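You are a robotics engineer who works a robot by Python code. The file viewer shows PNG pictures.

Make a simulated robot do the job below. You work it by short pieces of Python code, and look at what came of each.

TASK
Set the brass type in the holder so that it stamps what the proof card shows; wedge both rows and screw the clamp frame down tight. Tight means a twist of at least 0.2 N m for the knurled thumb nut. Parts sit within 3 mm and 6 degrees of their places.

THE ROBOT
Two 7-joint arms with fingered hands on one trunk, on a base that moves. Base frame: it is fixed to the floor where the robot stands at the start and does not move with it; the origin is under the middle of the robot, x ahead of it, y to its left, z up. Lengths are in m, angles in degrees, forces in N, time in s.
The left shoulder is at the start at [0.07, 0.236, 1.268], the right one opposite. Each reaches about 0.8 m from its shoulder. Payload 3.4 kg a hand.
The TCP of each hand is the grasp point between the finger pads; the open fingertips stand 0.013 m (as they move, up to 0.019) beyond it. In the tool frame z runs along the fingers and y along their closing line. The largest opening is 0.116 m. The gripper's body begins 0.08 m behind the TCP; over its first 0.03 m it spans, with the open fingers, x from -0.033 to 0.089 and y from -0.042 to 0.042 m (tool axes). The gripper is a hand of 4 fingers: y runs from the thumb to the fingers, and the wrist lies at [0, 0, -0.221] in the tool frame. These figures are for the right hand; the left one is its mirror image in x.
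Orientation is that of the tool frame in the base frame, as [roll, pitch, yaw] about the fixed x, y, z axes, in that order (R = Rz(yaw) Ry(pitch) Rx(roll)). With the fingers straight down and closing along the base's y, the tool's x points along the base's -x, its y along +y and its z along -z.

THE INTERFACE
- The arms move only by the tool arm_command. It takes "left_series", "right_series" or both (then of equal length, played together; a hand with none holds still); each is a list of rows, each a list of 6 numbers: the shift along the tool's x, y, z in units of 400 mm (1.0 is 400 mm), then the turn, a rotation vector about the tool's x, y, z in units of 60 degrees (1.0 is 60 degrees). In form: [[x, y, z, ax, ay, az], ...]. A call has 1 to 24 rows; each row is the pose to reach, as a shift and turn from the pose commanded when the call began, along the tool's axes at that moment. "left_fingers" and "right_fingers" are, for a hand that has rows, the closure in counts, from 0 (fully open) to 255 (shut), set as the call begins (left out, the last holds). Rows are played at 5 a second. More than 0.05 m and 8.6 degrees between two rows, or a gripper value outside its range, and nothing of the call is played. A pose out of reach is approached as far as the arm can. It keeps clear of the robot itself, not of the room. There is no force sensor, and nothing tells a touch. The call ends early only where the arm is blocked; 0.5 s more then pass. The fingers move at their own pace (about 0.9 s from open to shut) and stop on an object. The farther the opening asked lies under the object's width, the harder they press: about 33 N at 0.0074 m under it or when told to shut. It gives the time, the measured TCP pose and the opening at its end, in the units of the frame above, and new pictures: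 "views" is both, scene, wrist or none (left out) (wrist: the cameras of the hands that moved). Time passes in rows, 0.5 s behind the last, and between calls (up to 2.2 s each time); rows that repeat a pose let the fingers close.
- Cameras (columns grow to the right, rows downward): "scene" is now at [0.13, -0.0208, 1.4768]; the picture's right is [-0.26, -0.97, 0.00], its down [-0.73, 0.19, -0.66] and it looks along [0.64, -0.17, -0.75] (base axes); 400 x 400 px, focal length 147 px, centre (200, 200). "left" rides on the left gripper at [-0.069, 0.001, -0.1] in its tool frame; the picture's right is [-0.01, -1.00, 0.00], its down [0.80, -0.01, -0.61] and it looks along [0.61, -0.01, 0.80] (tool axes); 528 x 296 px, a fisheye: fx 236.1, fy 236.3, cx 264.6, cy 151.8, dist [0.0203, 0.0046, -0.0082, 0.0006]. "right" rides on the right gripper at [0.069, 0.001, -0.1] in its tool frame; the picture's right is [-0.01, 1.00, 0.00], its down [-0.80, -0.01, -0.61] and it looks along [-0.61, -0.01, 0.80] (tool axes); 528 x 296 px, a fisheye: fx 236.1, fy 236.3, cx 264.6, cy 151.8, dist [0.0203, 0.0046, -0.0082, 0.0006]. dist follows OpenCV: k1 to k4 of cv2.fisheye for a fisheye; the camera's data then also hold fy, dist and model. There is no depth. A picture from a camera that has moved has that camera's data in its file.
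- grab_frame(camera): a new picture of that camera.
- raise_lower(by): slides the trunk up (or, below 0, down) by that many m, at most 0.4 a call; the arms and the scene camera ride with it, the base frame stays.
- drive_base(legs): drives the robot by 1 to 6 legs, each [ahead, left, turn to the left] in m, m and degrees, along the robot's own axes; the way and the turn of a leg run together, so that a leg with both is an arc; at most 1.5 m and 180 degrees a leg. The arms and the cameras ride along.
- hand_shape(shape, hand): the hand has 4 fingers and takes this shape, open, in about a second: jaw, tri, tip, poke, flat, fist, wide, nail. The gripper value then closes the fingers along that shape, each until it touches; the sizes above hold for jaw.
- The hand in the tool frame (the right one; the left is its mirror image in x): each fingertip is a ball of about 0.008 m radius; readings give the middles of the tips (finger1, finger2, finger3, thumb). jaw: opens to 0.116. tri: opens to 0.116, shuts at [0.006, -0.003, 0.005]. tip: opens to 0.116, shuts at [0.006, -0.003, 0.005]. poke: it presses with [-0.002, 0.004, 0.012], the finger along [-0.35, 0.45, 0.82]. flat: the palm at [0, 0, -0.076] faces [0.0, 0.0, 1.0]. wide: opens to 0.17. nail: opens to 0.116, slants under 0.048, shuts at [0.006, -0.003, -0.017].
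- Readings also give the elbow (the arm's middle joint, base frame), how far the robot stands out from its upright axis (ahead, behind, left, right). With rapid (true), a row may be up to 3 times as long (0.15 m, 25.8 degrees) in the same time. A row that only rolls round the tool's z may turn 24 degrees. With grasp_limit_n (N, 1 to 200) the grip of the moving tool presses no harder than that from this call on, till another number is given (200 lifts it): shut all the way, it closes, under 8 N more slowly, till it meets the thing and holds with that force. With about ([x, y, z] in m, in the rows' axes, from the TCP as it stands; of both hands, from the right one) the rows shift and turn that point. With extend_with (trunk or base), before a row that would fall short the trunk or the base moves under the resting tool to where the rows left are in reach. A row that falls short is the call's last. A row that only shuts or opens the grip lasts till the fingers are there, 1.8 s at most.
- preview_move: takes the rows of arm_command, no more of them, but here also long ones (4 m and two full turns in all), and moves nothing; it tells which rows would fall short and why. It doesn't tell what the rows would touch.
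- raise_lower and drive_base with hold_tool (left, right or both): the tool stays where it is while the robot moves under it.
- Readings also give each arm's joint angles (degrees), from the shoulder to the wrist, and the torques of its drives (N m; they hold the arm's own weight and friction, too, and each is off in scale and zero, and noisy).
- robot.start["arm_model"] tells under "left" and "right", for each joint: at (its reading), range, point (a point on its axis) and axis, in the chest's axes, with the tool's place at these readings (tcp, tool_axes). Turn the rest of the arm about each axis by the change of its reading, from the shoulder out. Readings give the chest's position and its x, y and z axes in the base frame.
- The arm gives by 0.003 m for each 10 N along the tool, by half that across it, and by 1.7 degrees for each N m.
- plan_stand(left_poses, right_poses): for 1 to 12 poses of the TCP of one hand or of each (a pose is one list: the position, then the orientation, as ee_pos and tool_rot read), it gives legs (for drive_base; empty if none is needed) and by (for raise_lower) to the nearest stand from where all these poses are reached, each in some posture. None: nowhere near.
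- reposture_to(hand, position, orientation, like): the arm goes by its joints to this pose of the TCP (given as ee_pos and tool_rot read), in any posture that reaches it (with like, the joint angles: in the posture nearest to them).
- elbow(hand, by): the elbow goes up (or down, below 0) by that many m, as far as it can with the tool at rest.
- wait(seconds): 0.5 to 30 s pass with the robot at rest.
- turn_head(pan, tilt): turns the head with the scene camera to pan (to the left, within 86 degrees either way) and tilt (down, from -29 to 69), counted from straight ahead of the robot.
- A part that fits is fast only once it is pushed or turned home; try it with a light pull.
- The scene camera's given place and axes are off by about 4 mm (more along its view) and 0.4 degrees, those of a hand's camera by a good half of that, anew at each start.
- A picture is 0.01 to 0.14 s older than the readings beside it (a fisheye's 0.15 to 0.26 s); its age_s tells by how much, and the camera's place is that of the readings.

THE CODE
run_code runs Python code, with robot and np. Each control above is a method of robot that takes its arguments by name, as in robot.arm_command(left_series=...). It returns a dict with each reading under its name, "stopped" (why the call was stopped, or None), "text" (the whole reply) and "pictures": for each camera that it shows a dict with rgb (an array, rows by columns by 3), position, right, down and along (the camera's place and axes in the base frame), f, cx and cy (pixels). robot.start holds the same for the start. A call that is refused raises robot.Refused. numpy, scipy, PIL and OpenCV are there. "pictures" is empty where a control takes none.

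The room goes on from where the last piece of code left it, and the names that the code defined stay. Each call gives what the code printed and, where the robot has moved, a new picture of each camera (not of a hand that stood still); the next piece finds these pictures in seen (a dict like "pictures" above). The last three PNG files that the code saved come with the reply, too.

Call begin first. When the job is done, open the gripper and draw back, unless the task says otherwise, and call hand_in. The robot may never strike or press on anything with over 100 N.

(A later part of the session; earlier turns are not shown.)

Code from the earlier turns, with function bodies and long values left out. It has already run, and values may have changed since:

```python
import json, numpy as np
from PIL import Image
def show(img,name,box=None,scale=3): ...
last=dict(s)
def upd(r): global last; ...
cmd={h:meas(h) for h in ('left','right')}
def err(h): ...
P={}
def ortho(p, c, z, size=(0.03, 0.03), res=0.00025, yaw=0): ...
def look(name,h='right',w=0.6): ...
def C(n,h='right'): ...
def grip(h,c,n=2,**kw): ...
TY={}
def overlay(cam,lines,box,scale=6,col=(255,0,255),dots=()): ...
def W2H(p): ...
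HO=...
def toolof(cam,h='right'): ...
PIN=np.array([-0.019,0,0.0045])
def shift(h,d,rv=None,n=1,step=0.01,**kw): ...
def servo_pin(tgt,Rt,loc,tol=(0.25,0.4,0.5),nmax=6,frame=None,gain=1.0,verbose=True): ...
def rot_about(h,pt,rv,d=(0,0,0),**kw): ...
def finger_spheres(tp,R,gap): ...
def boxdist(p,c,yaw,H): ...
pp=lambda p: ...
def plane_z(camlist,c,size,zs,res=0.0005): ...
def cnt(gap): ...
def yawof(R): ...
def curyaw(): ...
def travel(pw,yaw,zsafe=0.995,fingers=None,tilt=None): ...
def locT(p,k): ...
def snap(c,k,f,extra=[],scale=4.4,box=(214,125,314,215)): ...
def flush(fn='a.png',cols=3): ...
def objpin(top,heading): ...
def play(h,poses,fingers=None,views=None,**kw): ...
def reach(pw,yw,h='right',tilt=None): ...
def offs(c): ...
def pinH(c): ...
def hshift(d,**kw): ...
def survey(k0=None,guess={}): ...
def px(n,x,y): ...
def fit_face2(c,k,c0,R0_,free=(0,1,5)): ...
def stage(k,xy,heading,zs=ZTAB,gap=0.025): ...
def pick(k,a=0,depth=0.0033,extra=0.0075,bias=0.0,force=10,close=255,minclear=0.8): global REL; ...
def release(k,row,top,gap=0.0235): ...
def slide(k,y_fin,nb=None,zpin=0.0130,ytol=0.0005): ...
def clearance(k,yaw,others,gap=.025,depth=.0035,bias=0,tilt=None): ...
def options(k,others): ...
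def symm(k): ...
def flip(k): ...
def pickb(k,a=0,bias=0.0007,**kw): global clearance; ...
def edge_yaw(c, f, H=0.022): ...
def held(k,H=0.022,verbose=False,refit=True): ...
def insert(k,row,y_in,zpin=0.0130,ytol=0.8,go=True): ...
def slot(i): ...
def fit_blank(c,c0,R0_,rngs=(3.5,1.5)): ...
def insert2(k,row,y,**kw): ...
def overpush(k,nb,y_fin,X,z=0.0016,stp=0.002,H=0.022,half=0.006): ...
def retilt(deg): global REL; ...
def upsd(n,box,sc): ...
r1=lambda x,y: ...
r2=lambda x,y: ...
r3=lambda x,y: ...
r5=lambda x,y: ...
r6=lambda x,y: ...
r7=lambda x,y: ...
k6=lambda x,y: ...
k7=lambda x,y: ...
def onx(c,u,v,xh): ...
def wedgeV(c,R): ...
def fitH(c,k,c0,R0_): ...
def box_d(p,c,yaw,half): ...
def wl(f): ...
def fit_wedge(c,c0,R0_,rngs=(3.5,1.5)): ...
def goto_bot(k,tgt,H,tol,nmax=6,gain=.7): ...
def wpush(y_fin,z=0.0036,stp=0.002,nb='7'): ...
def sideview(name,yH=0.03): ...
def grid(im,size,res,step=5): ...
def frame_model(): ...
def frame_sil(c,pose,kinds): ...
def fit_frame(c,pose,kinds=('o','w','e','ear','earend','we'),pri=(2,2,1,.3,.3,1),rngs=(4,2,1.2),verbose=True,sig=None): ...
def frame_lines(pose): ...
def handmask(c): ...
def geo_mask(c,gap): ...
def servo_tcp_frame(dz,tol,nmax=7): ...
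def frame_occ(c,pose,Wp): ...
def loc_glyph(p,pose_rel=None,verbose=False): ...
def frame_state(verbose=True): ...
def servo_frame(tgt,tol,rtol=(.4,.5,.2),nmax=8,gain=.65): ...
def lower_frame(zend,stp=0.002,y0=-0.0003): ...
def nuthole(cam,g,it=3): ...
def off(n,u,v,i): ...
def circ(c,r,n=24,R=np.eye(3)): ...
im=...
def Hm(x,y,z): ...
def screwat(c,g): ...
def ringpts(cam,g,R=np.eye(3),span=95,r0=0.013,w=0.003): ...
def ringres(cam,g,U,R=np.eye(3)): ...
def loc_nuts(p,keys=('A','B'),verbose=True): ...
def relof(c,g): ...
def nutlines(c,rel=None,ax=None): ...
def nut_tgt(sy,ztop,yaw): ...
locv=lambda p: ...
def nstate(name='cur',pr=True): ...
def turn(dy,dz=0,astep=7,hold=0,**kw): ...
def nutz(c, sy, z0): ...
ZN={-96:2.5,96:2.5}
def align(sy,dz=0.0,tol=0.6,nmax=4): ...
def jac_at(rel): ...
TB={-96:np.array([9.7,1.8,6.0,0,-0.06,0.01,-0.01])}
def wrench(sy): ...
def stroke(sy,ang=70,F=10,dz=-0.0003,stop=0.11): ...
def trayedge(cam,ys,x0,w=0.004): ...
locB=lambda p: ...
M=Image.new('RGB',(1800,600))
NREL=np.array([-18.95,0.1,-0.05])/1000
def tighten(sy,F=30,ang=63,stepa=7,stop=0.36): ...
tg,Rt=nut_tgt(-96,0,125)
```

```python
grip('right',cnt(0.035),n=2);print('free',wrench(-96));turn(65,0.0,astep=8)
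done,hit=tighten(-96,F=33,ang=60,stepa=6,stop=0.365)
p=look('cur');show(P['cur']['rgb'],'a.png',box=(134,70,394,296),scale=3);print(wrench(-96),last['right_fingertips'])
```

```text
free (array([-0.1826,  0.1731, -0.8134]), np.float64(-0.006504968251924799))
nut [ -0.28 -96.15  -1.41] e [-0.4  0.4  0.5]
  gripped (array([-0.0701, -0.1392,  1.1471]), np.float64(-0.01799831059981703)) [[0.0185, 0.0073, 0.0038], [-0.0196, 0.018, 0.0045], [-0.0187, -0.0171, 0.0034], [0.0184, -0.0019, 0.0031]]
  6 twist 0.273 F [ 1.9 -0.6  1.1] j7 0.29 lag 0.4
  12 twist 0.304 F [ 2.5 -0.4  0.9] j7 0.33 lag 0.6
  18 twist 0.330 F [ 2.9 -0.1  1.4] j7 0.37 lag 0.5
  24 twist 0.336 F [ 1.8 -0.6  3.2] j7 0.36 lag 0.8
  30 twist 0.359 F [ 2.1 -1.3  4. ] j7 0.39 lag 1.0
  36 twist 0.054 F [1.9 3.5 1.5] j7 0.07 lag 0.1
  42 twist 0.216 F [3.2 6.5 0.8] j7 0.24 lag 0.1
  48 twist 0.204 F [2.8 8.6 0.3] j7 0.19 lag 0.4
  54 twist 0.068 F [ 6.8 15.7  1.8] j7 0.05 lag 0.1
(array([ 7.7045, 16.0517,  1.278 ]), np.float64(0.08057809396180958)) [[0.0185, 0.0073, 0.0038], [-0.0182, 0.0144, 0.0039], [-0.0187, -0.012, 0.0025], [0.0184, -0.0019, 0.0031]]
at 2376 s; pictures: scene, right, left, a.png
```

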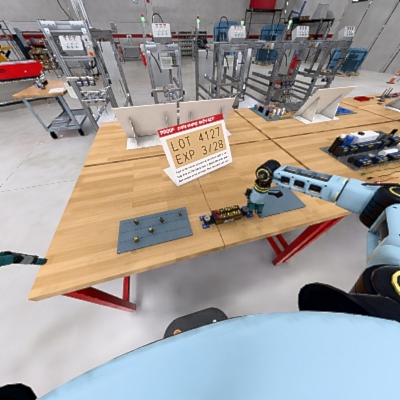

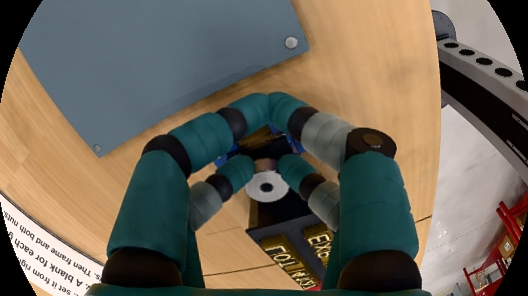

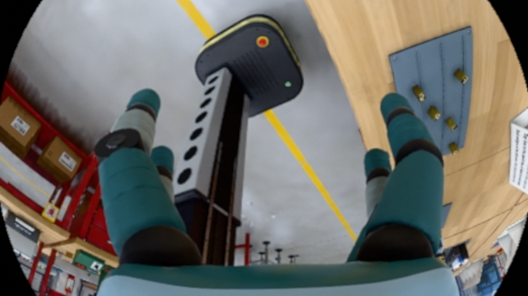

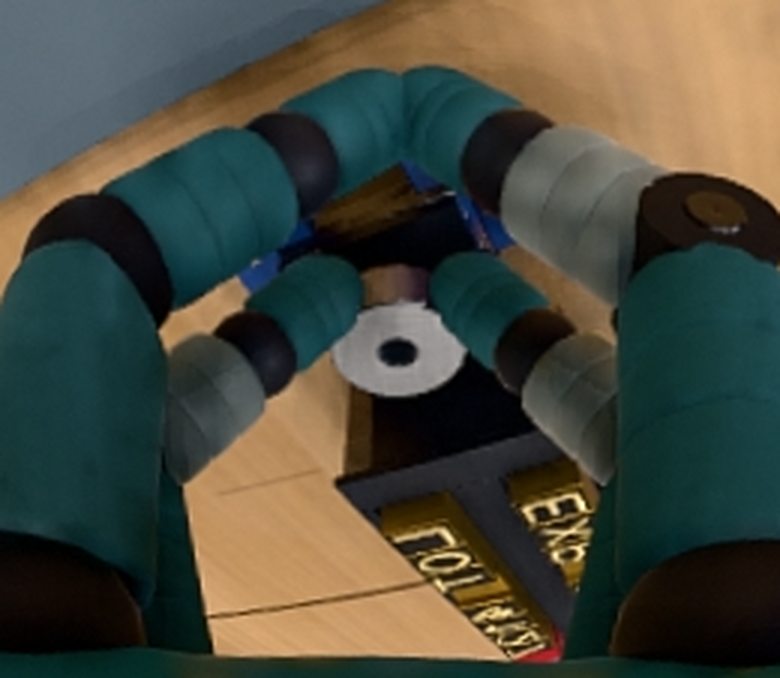

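```python
print(err('right'),last['robot x, y, heading'])
grip('right',cnt(0.036),n=2);p=look('cur');print('free',wrench(-96),err('right'),last['right_fingertips'],last['robot x, y, heading'])
c=loc_glyph(p,verbose=True);print(nutz(c,-96,-1.5));tp,R=toolof(c);print(W2H(tp+R@NREL)*1000,curyaw())
show(P['cur']['rgb'],'a.png',box=(134,70,394,296),scale=4)
```

```text
(array([ -0.7, -13.3,   2.5]), array([-0.23,  0.21,  0.1 ])) [0.174, 0.1657, -13.2]
free (array([-0.2467,  0.0782, -0.3577]), np.float64(0.004003367744890359)) (array([ 2.5, -3.8,  3. ]), array([ 0.09, -0.04,  0.3 ])) [[0.0181, 0.0261, 0.0044], [-0.0186, 0.027, 0.0056], [-0.0191, -0.0263, 0.0048], [0.0195, -0.0266, 0.0047]] [0.174, 0.1657, -13.1]
glyphs ['L', 'E', 'X', 'O', 'T', 'P', '4', '1'] max res 0.4 dx [-0.4  -1.27 -0.17  0.03  0.01 -0.02]
[  0.4592 -96.2134  -1.7928]
[  0.5525 -98.4093  -0.8064] 65.99999999999999
at 2378 s; pictures: scene, right, a.png
```

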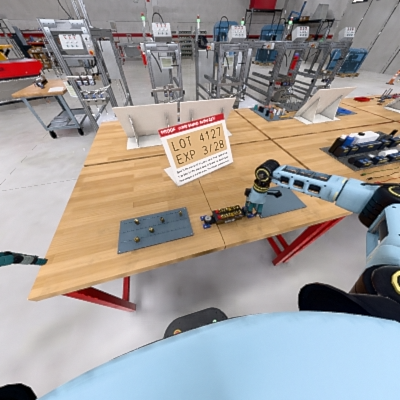

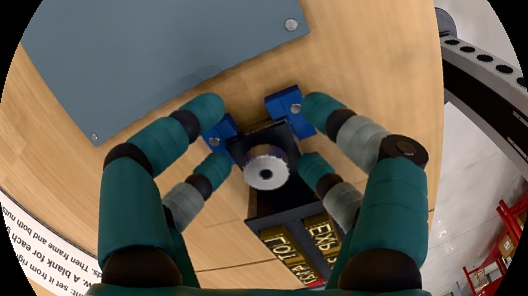

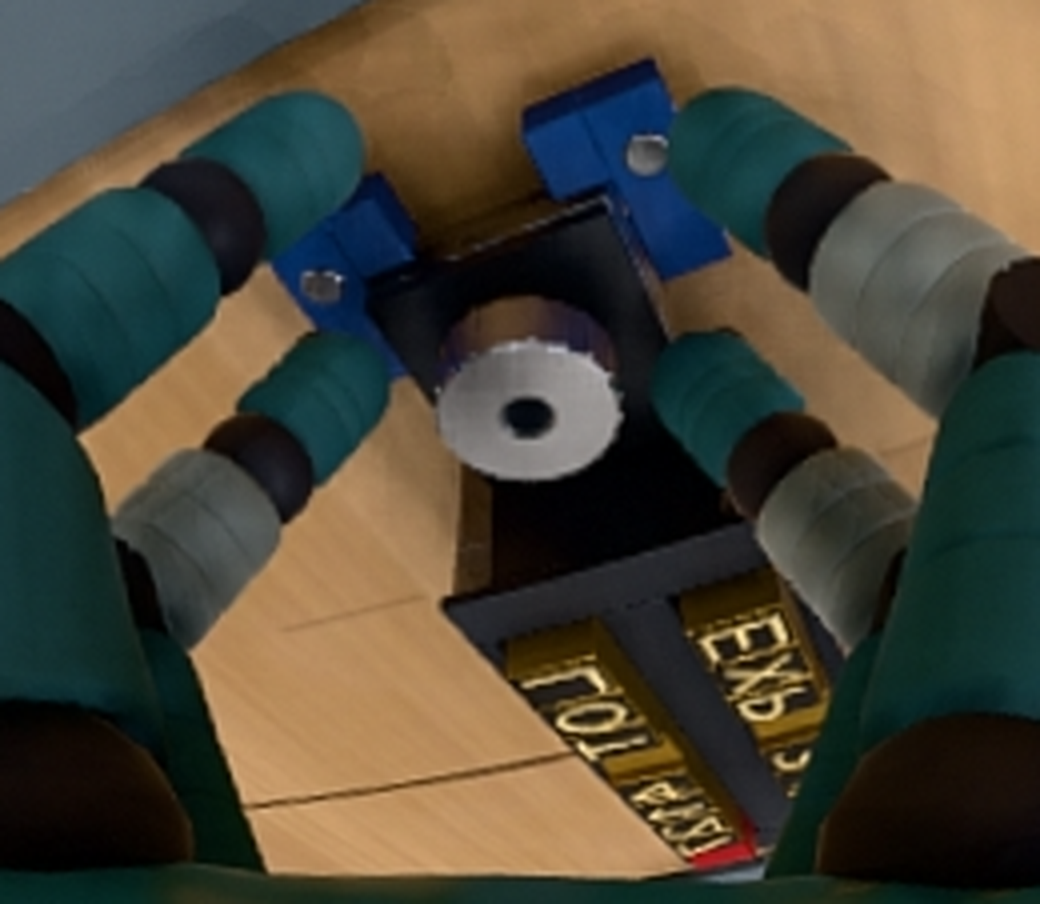

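```python
def proof(sy,stop=0.30,ang=24,stepa=3):
    q,e,c=align(sy,tol=0.5,nmax=6);print('nut',q.round(2),'e',e.round(1))
    grip('right',255,n=3,grasp_limit_n=33);print('  gripped',wrench(sy));done=0;tm=0
    while done<ang:
        turn(-stepa);done+=stepa;f,t=wrench(sy);er=err('right')
        print('  %d twist %.3f'%(done,t),'F',f.round(1),'j7',last['right_joint torques'][6],'lag',er[1][2])
        if t>stop or np.abs(f).max()>7 or t<tm-0.08: break
        tm=max(tm,t)
    look('pf');print('  rest',wrench(sy))
    grip('right',cnt(0.036),n=2);print('  free',wrench(sy))
turn(39,0.0,astep=8)
proof(-96)
show(P['pf']['rgb'],'a.png',box=(134,70,394,296),scale=3)
```

```text
nut [  0.22 -95.95  -2.01] e [0.1 0.7 0.4]
  gripped (array([0.1314, 0.2804, 1.2454]), np.float64(-0.08732013300654654))
  3 twist -0.028 F [0.5 0.9 0.6] j7 -0.03 lag 0.1
  6 twist 0.127 F [0.7 1.2 1.6] j7 0.13 lag 0.4
  9 twist 0.232 F [ 0.4 -0.1  1.7] j7 0.23 lag 0.3
  12 twist 0.298 F [-0.8 -0.4  1.2] j7 0.27 lag 0.5
  15 twist 0.333 F [-1.4 -0.9  3. ] j7 0.3 lag 0.7
  rest (array([-0.4744,  0.213 ,  1.0289]), np.float64(0.29156185784351646))
  free (array([-0.0663,  0.0668, -0.4625]), np.float64(-0.018603111425957265))
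at 2393 s; pictures: scene, right, a.png
```

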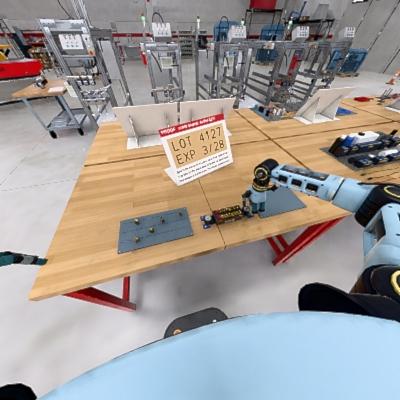

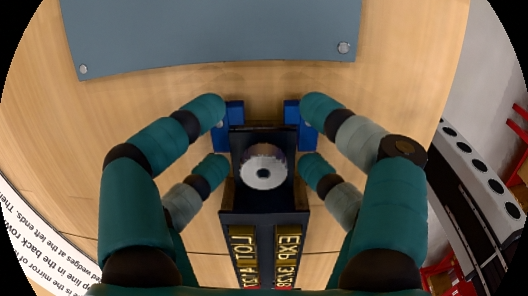

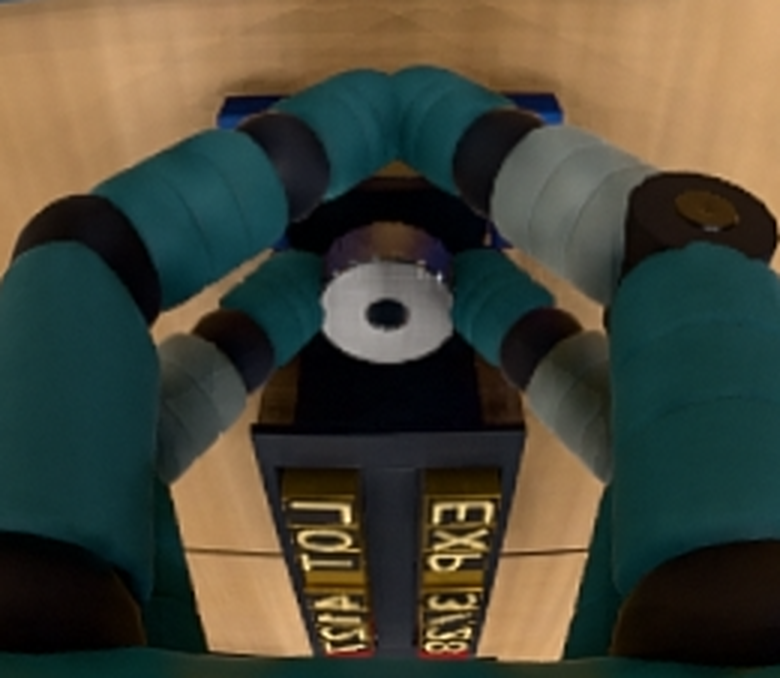

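```python
shift('right',[0,0,0.04],step=0.01)
tg,Rt=nut_tgt(96,18,285)
travel(tg,285,zsafe=0.99,tilt=0)
c,ok=servo_pin(tg,Rt,loc_glyph,tol=(0.8,0.8,1.5),gain=0.8,verbose=False)
shift('right',[0,0,-0.012],step=0.004)
tg,Rt=nut_tgt(96,0,285)
c,ok=servo_pin(tg,Rt,loc_glyph,tol=(0.8,0.8,1.0),gain=0.8)
ZN[96]=-1.4;TB[96][:6]=np.array(last['right_joint torques'])[:6]
proof(96,stop=0.30)
show(P['pf']['rgb'],'a.png',box=(134,70,394,296),scale=3)
```

```text
e [-1.29  1.91 -6.71] rv [ 0.07  0.23 -0.15]
  e [-0.53 -0.51 -0.92] rv [-0.03  0.13 -0.1 ]
nut [-0.21 95.95 -1.85] e [ 0.5 -0.3  0.3]
  gripped (array([-0.4251, -0.0621,  0.7208]), np.float64(0.11338865522364656))
  3 twist 0.133 F [-1.3  1.1 -1.2] j7 0.14 lag 0.3
  6 twist 0.071 F [-1.6  3.1  0.3] j7 0.08 lag 0.3
  9 twist 0.152 F [-2.1  5.1 -0.1] j7 0.17 lag 0.1
  12 twist 0.223 F [-1.7  6.  -0.6] j7 0.24 lag 0.5
  15 twist 0.108 F [-1.2  4.5 -0.2] j7 0.12 lag 0.5
  rest (array([-1.249 ,  4.0334, -0.4038]), np.float64(0.10674923330146736))
  free (array([-0.0101,  0.1431,  0.1488]), np.float64(-0.020434777336031926))
at 2423 s; pictures: scene, right, a.png
```

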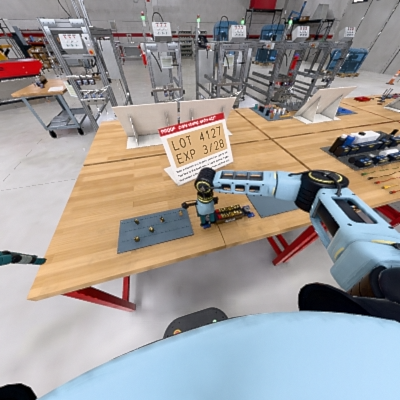

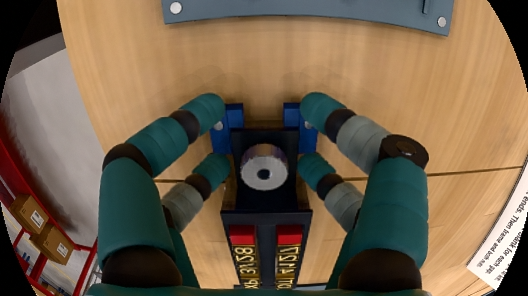

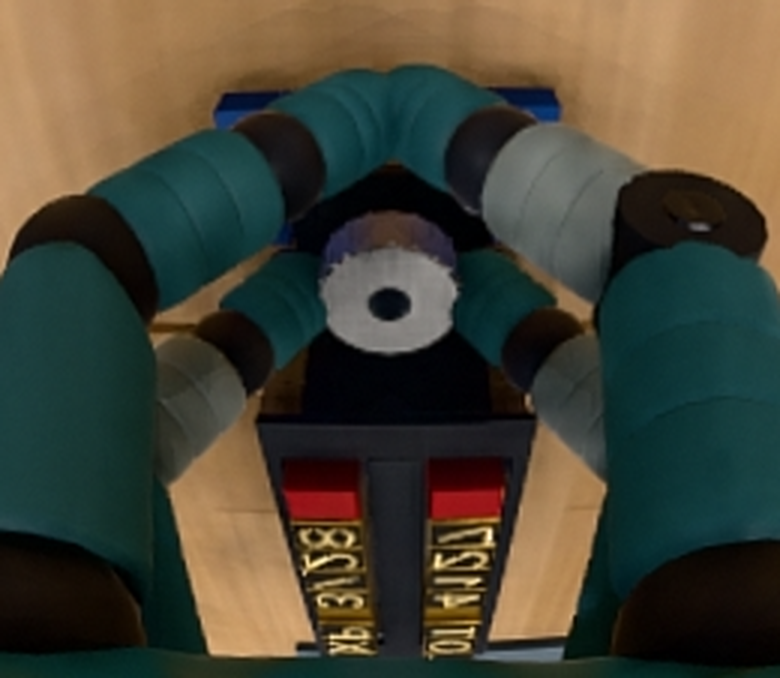

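```python
turn(26,0.0,astep=8)
proof(96,stop=0.31,ang=36)
show(P['pf']['rgb'],'a.png',box=(134,70,394,296),scale=3)
```

```text
nut [ 0.11 96.05 -1.85] e [-0.3 -0.3  0.4]
  gripped (array([-1.2977, -1.9767,  1.2345]), np.float64(-0.027158008200859552))
  3 twist 0.125 F [-0.4  0.2  1.6] j7 0.12 lag 0.4
  6 twist 0.175 F [-1.7  0.2  0.8] j7 0.19 lag 0.6
  9 twist 0.373 F [-0.2  0.9  2.4] j7 0.36 lag 0.7
  rest (array([0.0166, 1.0813, 3.0627]), np.float64(0.31692521877770324))
  free (array([-0.0446,  0.1997, -0.1433]), np.float64(0.018835192395554444))
at 2437 s; pictures: scene, right, a.png
```

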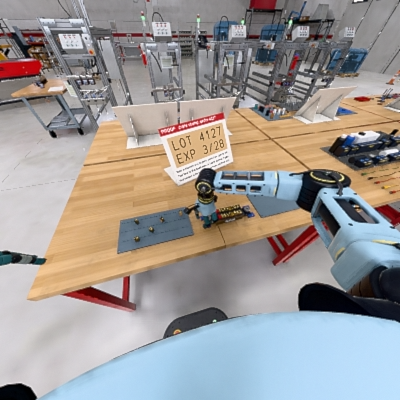

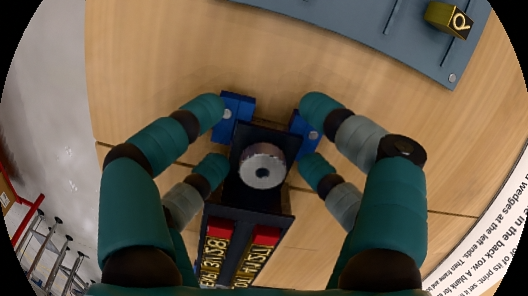

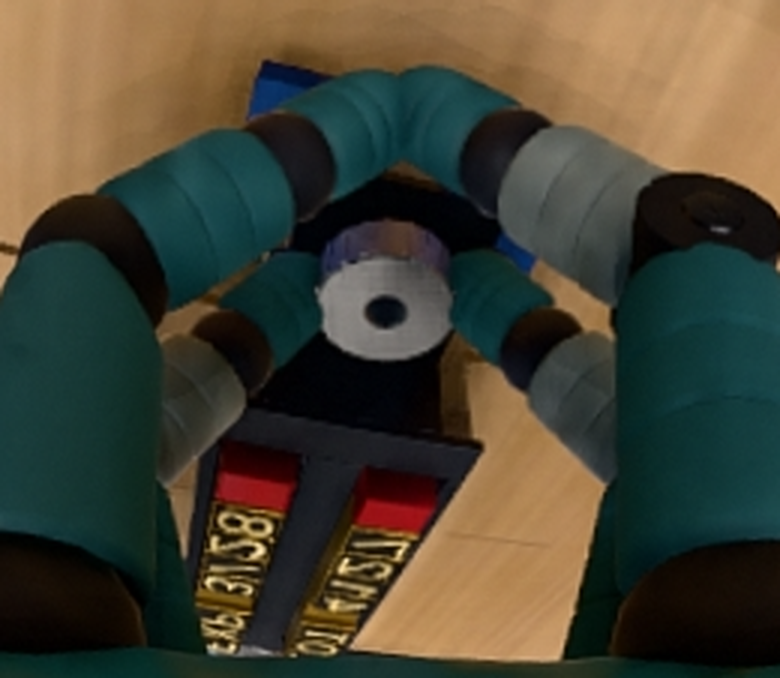

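```python
shift('right',[0,0,0.045],step=0.01)
travel(Hm(0,60,70),180,zsafe=1.0,tilt=0,fingers=0)
travel(Hm(35,0,55),0,zsafe=1.0,tilt=15);look('z1')
travel(Hm(-75,0,35),0,zsafe=0.99,tilt=-35);look('z2')
travel(Hm(-60,-96,30),0,zsafe=0.97,tilt=-38);look('z3')
travel(Hm(-60,96,30),0,zsafe=0.97,tilt=-38);look('z4')
travel(Hm(20,290,75),0,zsafe=1.01,tilt=0);look('z5')
c1=loc_glyph(P['z1'],verbose=True)
im=ortho(c1,Hm(0,0,0),Hm(0,0,12)[2],(0.08,0.25),0.0002,HO['yaw'])
M=Image.new('RGB',(1250,800));M.paste(Image.fromarray(im),(0,0));M.paste(Image.fromarray(im[:,::-1].copy()),(0,400));M.save('a.png')
M=Image.new('RGB',(1584,1200))
for i,(n,box,sc) in enumerate([('z2',(66,0,462,150),4),('z3',(198,20,330,120),6),('z4',(198,20,330,120),6)]):
    I=Image.fromarray(P[n]['rgb'][::-1,::-1].copy()).crop((528-box[2],296-box[3],528-box[0],296-box[1]));I=I.resize((I.width*sc,I.height*sc),Image.LANCZOS)
    M.paste(I,[(0,0),(792,600),(0,600)][i])
M.save('b.png');show(P['z5']['rgb'][::-1,::-1].copy(),'c.png',scale=2.5)
```

```text
Traceback (most recent call last):
  File "code135", line 5, in <module>
    travel(Hm(-75,0,35),0,zsafe=0.99,tilt=-35);look('z2')
    ~~~~~~^^^^^^^^^^^^^^^^^^^^^^^^^^^^^^^^^^^^
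  File "code43", line 34, in travel
    r=play('right',ps,fingers=fingers)
  File "code44", line 11, in play
    cmd[h]=meas(h);raise RuntimeError('short: %s | %s'%(r['stopped'],[l for l in r['text'].split('\n') if 'reach' in l or 'block' in l]))
                   ^^^^^^^^^^^^^^^^^^^^^^^^^^^^^^^^^^^^^^^^^^^^^^^^^^^^^^^^^^^^^^^^^^^^^^^^^^^^^^^^^^^^^^^^^^^^^^^^^^^^^^^^^^^^^^^^^^^^^^
RuntimeError: short: None | ['right hand out of reach, approached as far as the arm can: row 10 (row 10: joint 4 at its end (1 is at the shoulder); short by 0.01 m and 5.0 degrees)']
at 2454 s; pictures: scene, right
```

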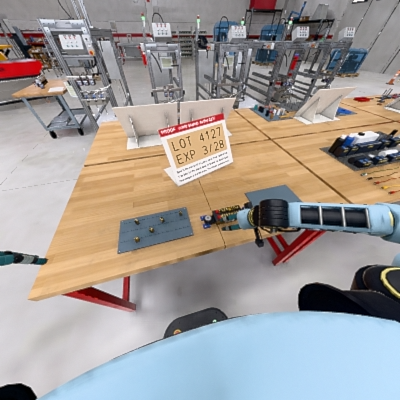

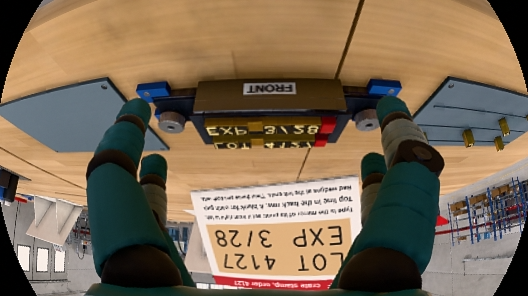

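```python
look('z2')
travel(Hm(0,0,75),0,zsafe=1.01,tilt=0)
travel(Hm(40,290,75),0,zsafe=1.01,tilt=0);look('z5')
c1=loc_glyph(P['z1'],verbose=True)
im=ortho(c1,Hm(0,0,0),Hm(0,0,12)[2],(0.08,0.25),0.0002,HO['yaw'])
M=Image.new('RGB',(1250,800));M.paste(Image.fromarray(im),(0,0));M.paste(Image.fromarray(im[:,::-1].copy()),(0,400));M.save('a.png')
show(P['z2']['rgb'][::-1,::-1].copy(),'b.png',box=(110,130,410,240),scale=6)
show(P['z5']['rgb'][::-1,::-1].copy(),'c.png',scale=2.5)
print({k:(v if not isinstance(v,dict) else {a:b for a,b in v.items() if np.size(b)<5}) for k,v in TY.items()})
```

```text
Traceback (most recent call last):
  File "code136", line 3, in <module>
    travel(Hm(0,0,75),0,zsafe=1.01,tilt=0)
    ~~~~~~^^^^^^^^^^^^^^^^^^^^^^^^^^^^^^^^
  File "code43", line 34, in travel
    r=play('right',ps,fingers=fingers)
  File "code44", line 11, in play
    cmd[h]=meas(h);raise RuntimeError('short: %s | %s'%(r['stopped'],[l for l in r['text'].split('\n') if 'reach' in l or 'block' in l]))
                   ^^^^^^^^^^^^^^^^^^^^^^^^^^^^^^^^^^^^^^^^^^^^^^^^^^^^^^^^^^^^^^^^^^^^^^^^^^^^^^^^^^^^^^^^^^^^^^^^^^^^^^^^^^^^^^^^^^^^^^
RuntimeError: short: None | ['right hand out of reach, approached as far as the arm can: row 1 (row 1: joint 4 at its end (1 is at the shoulder); short by 0.005 m and 0.0 degrees)']
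at 2455 s; pictures: scene, right
```

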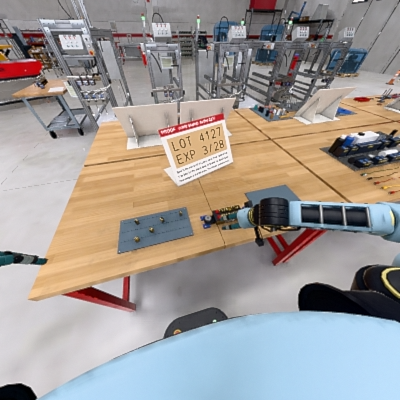

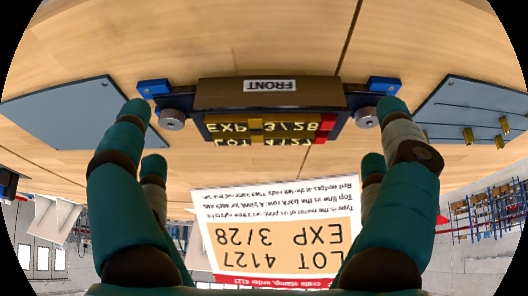

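```python
p,R=cmd['right'];pin=p+R@PIN;print(W2H(pin)*1000,curyaw())
assert W2H(pin)[2]>0.05
travel(np.r_[Hm(10,0,0)[:2],pin[2]],0,zsafe=pin[2],tilt=0)
travel(Hm(40,290,75),0,zsafe=1.01,tilt=0);look('z5')
c1=loc_glyph(P['z1'],verbose=True)
im=ortho(c1,Hm(0,0,0),Hm(0,0,12)[2],(0.08,0.25),0.0002,HO['yaw'])
M=Image.new('RGB',(1250,800));M.paste(Image.fromarray(im),(0,0));M.paste(Image.fromarray(im[:,::-1].copy()),(0,400));M.save('a.png')
show(P['z2']['rgb'][::-1,::-1].copy(),'b.png',box=(110,130,410,240),scale=6)
show(P['z5']['rgb'][::-1,::-1].copy(),'c.png',scale=2.5)
print(TY)
```

```text
[-61.0613  -6.1032  64.6666] 0.15060341463690316
glyphs ['L', 'E', 'X', 'O', 'T', 'P', '4', '3', '/', '1', '2b', '2a', '8', '7', 'sFL', 'sFR'] max res 0.85 dx [ 0.4  -0.78 -1.36 -0.01  0.04  0.06]
{'6': {'c': array([0.6759, 0.1608, 0.9293]), 'yaw': np.float64(0.36916272553633234), 'dz': np.float64(-0.09956404225322124)}, '8': {'c': array([0.5865, 0.1555, 0.9293]), 'yaw': np.float64(-0.8819144692661394)}, 'J': {'c': array([0.6614, 0.2475, 0.9293]), 'yaw': np.float64(31.305544857865186), 'dz': np.float64(-0.07842971718242173)}, '2b': {'c': array([0.6345, 0.2224, 0.9293]), 'yaw': np.float64(79.11846714916032), 'dz': 0}, '1': {'c': array([0.6298, 0.2002, 0.9293]), 'yaw': np.float64(0.8523661305796497), 'dz': np.float64(-0.0704406657623301)}, 'X': {'c': array([0.6179, 0.1597, 0.9293]), 'yaw': np.float64(-7.805921900825963), 'dz': np.float64(-0.16288179500103941)}, 'O': {'c': array([0.6138, 0.2468, 0.9293]), 'yaw': np.float64(-104.19768587194835)}, 'P': {'c': array([0.5955, 0.2129, 0.9293]), 'yaw': np.float64(-89.92582750442747), 'dz': np.float64(0.08990302902180627)}, '3': {'c': array([0.5109, 0.33  , 0.922 ]), 'yaw': np.float64(5.765739686637968)}, 'L': {'c': array([0.6622, 0.281 , 0.9293]),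 'yaw': np.float64(-8.520491056272478), 'dz': np.float64(-0.002863027219357924)}, 'E': {'c': array([0.5121, 0.1606, 0.922 ]), 'yaw': np.float64(0.35465058104120223)}, 'F': {'c': array([0.6781, 0.3575, 0.9293]), 'yaw': np.float64(39.29562564632525), 'dz': np.float64(0.15591556661303874)}, 'R': {'c': array([0.6194, 0.2959, 0.9293]), 'yaw': np.float64(56.79690078330836), 'dz': np.float64(0.011067146610560512)}, 'T': {'c': array([0.6208, 0.3349, 0.9293]), 'yaw': np.float64(195.11110581584228), 'dz': np.float64(0.04021131196442926)}, '2a': {'c': array([0.5116, 0.3338, 0.922 ]), 'yaw': np.float64(55.62454631225656)}, '4': {'c': array([0.6283, 0.3893, 0.9293]), 'yaw': np.float64(43.31489253460606), 'dz': np.float64(-0.31815688351124816)}, '/': {'c': array([0.585 , 0.4056, 0.9293]), 'yaw': np.float64(93.76732229263575)}, '5': {'c': array([0.5904, 0.3553, 0.9293]), 'yaw': np.float64(-77.50690325646569), 'dz': np.float64(-0.030239777723345577)}, '7': {'c': array([0.5102, 0.2592, 0.922 ]), 'yaw': np.float64(54.67140076590618)}, 'b1': {'c': array([0.5853, 0.1586, 0.9263]), 'yaw': np.float64(-2.973476319886776)}, 'b2': {'c': array([0.6785, 0.4056, 0.9263]), 'yaw': np.float64(169.33692950476762)}, 'w1': {'c': array([ 0.6191, -0.2583,  0.9288]), 'yaw': 0.2}, 'w2': {'c': array([ 0.6039, -0.2952,  0.9288]), 'yaw': 0.2}}
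at 2461 s; pictures: scene, right, a.png, b.png, c.png
```

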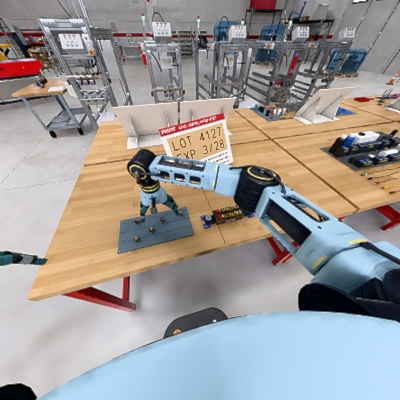

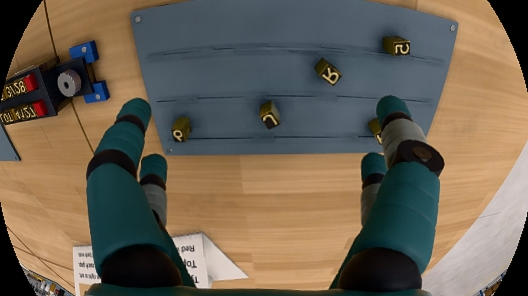

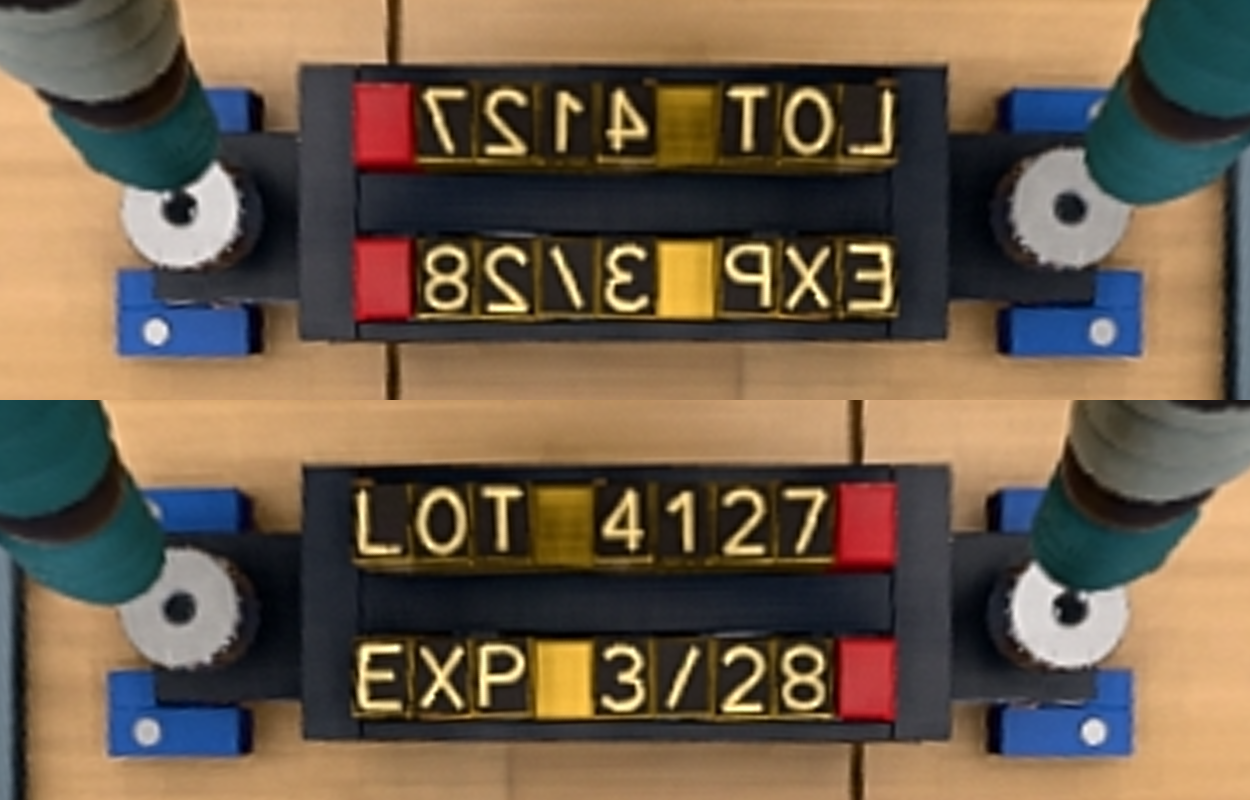

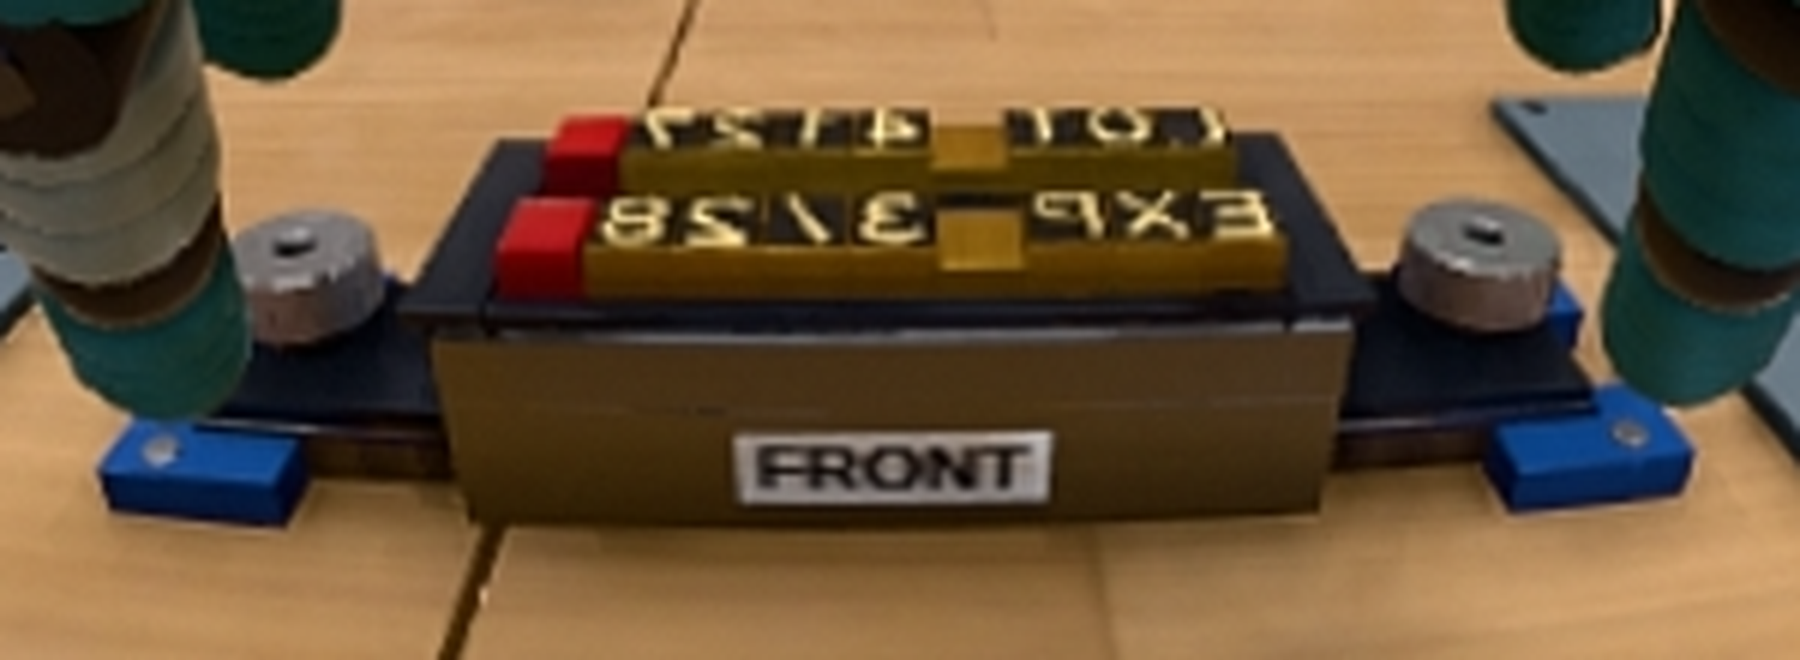

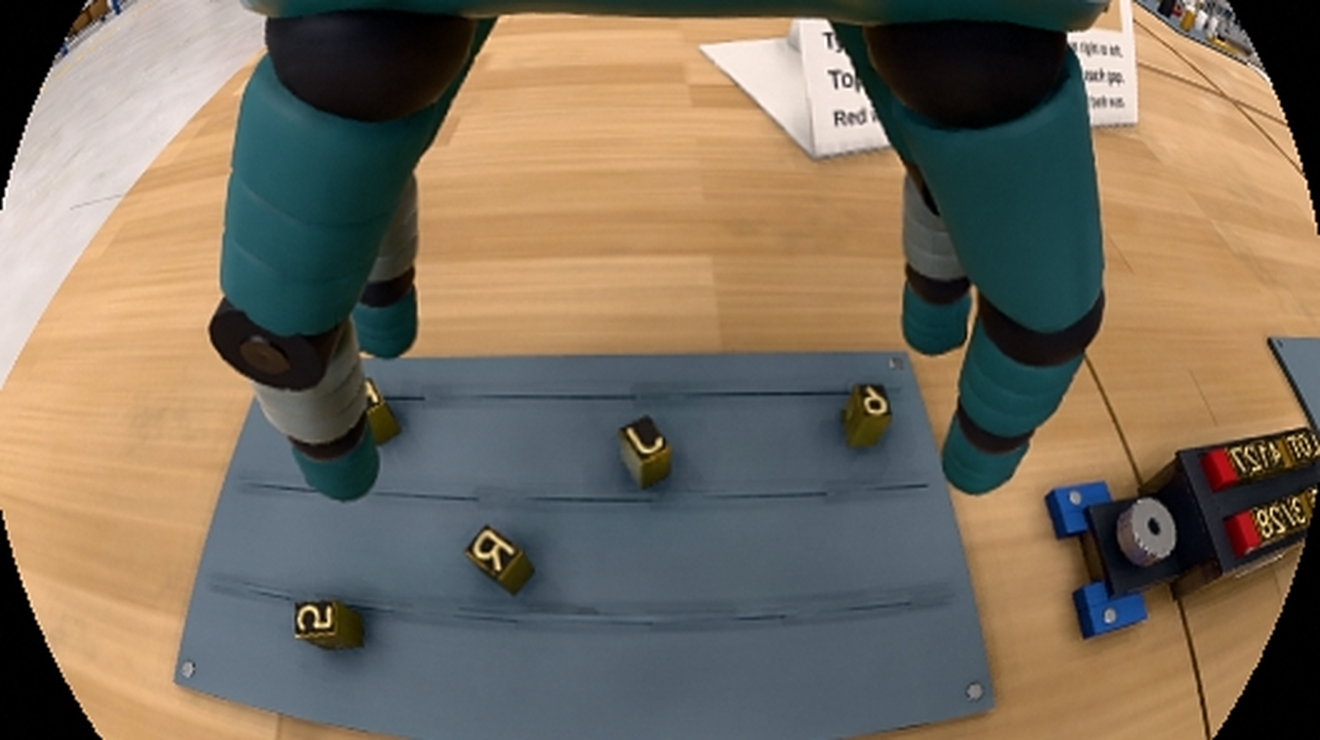

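```python
c=C('z5')
overlay(c,[],(114,0,484,180),4,dots=[TY[k]['c'] for k in ['6','J','R','5','F']]).save('a.png')
print(reach(np.array([0.55,-0.33,1.12]),0,tilt=0))
travel(np.array([0.60,0.10,1.08]),0,zsafe=1.08,tilt=0,fingers=0)
travel(np.array([0.55,-0.33,1.12]),0,zsafe=1.08,tilt=0)
upd(robot.wait(seconds=2));print(last['right_ee_pos'],last['right_finger_gap'],last['left_ee_pos'],last['left_finger_gap'])
s_=robot.grab_frame(camera='scene');show(s_['pictures']['scene']['rgb'],'b.png',box=(90,90,350,290),scale=5)
```

```text
(0.01, 11.8, array([ 82.,  88., -69.,  90., -90., 103.,  92.]))
[0.4431, -0.44, 1.1238] 0.1157 [0.5356, 0.4471, 1.1193] 0.1161
at 2470 s; pictures: scene, right, a.png, b.png
```

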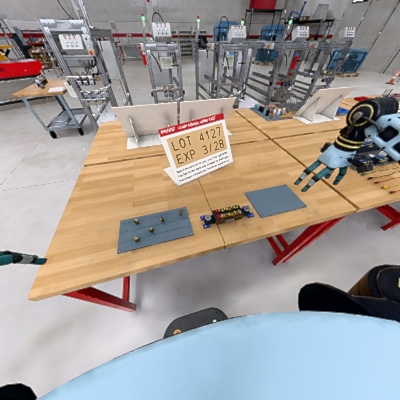

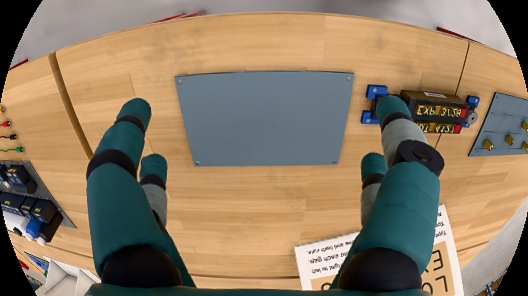

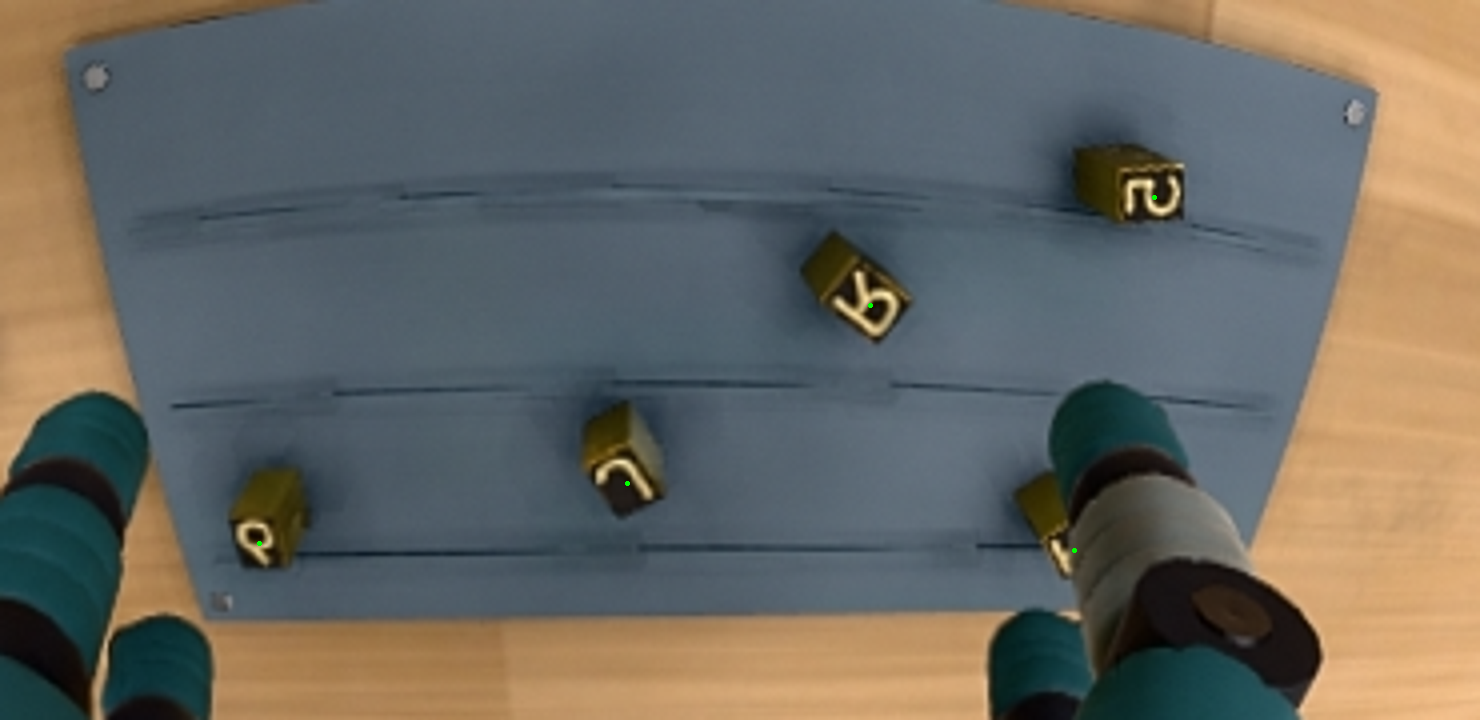

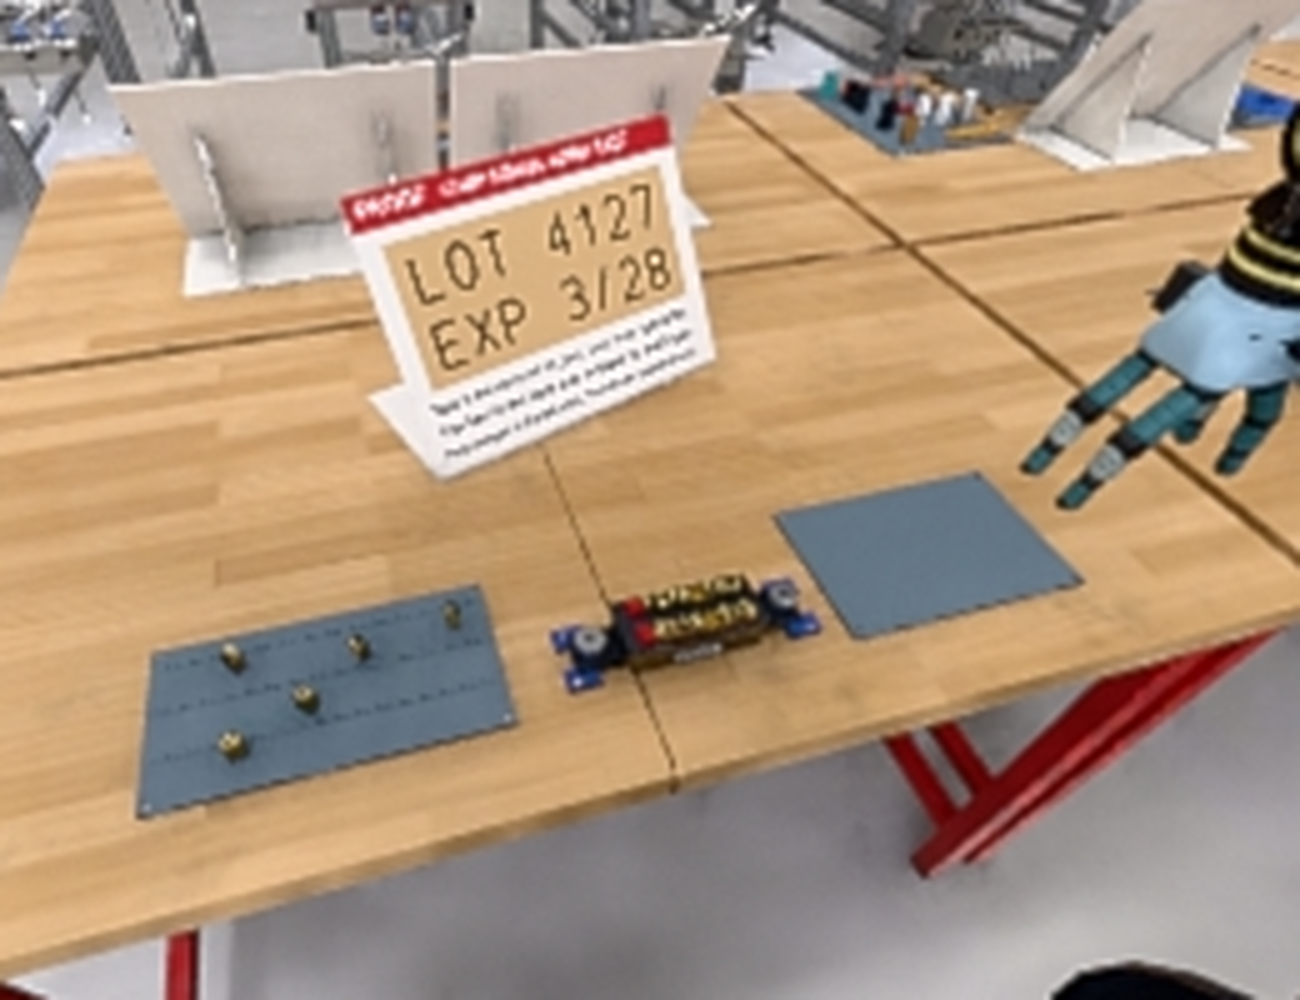

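Request:
hand_in()

```text
Handed in.
```

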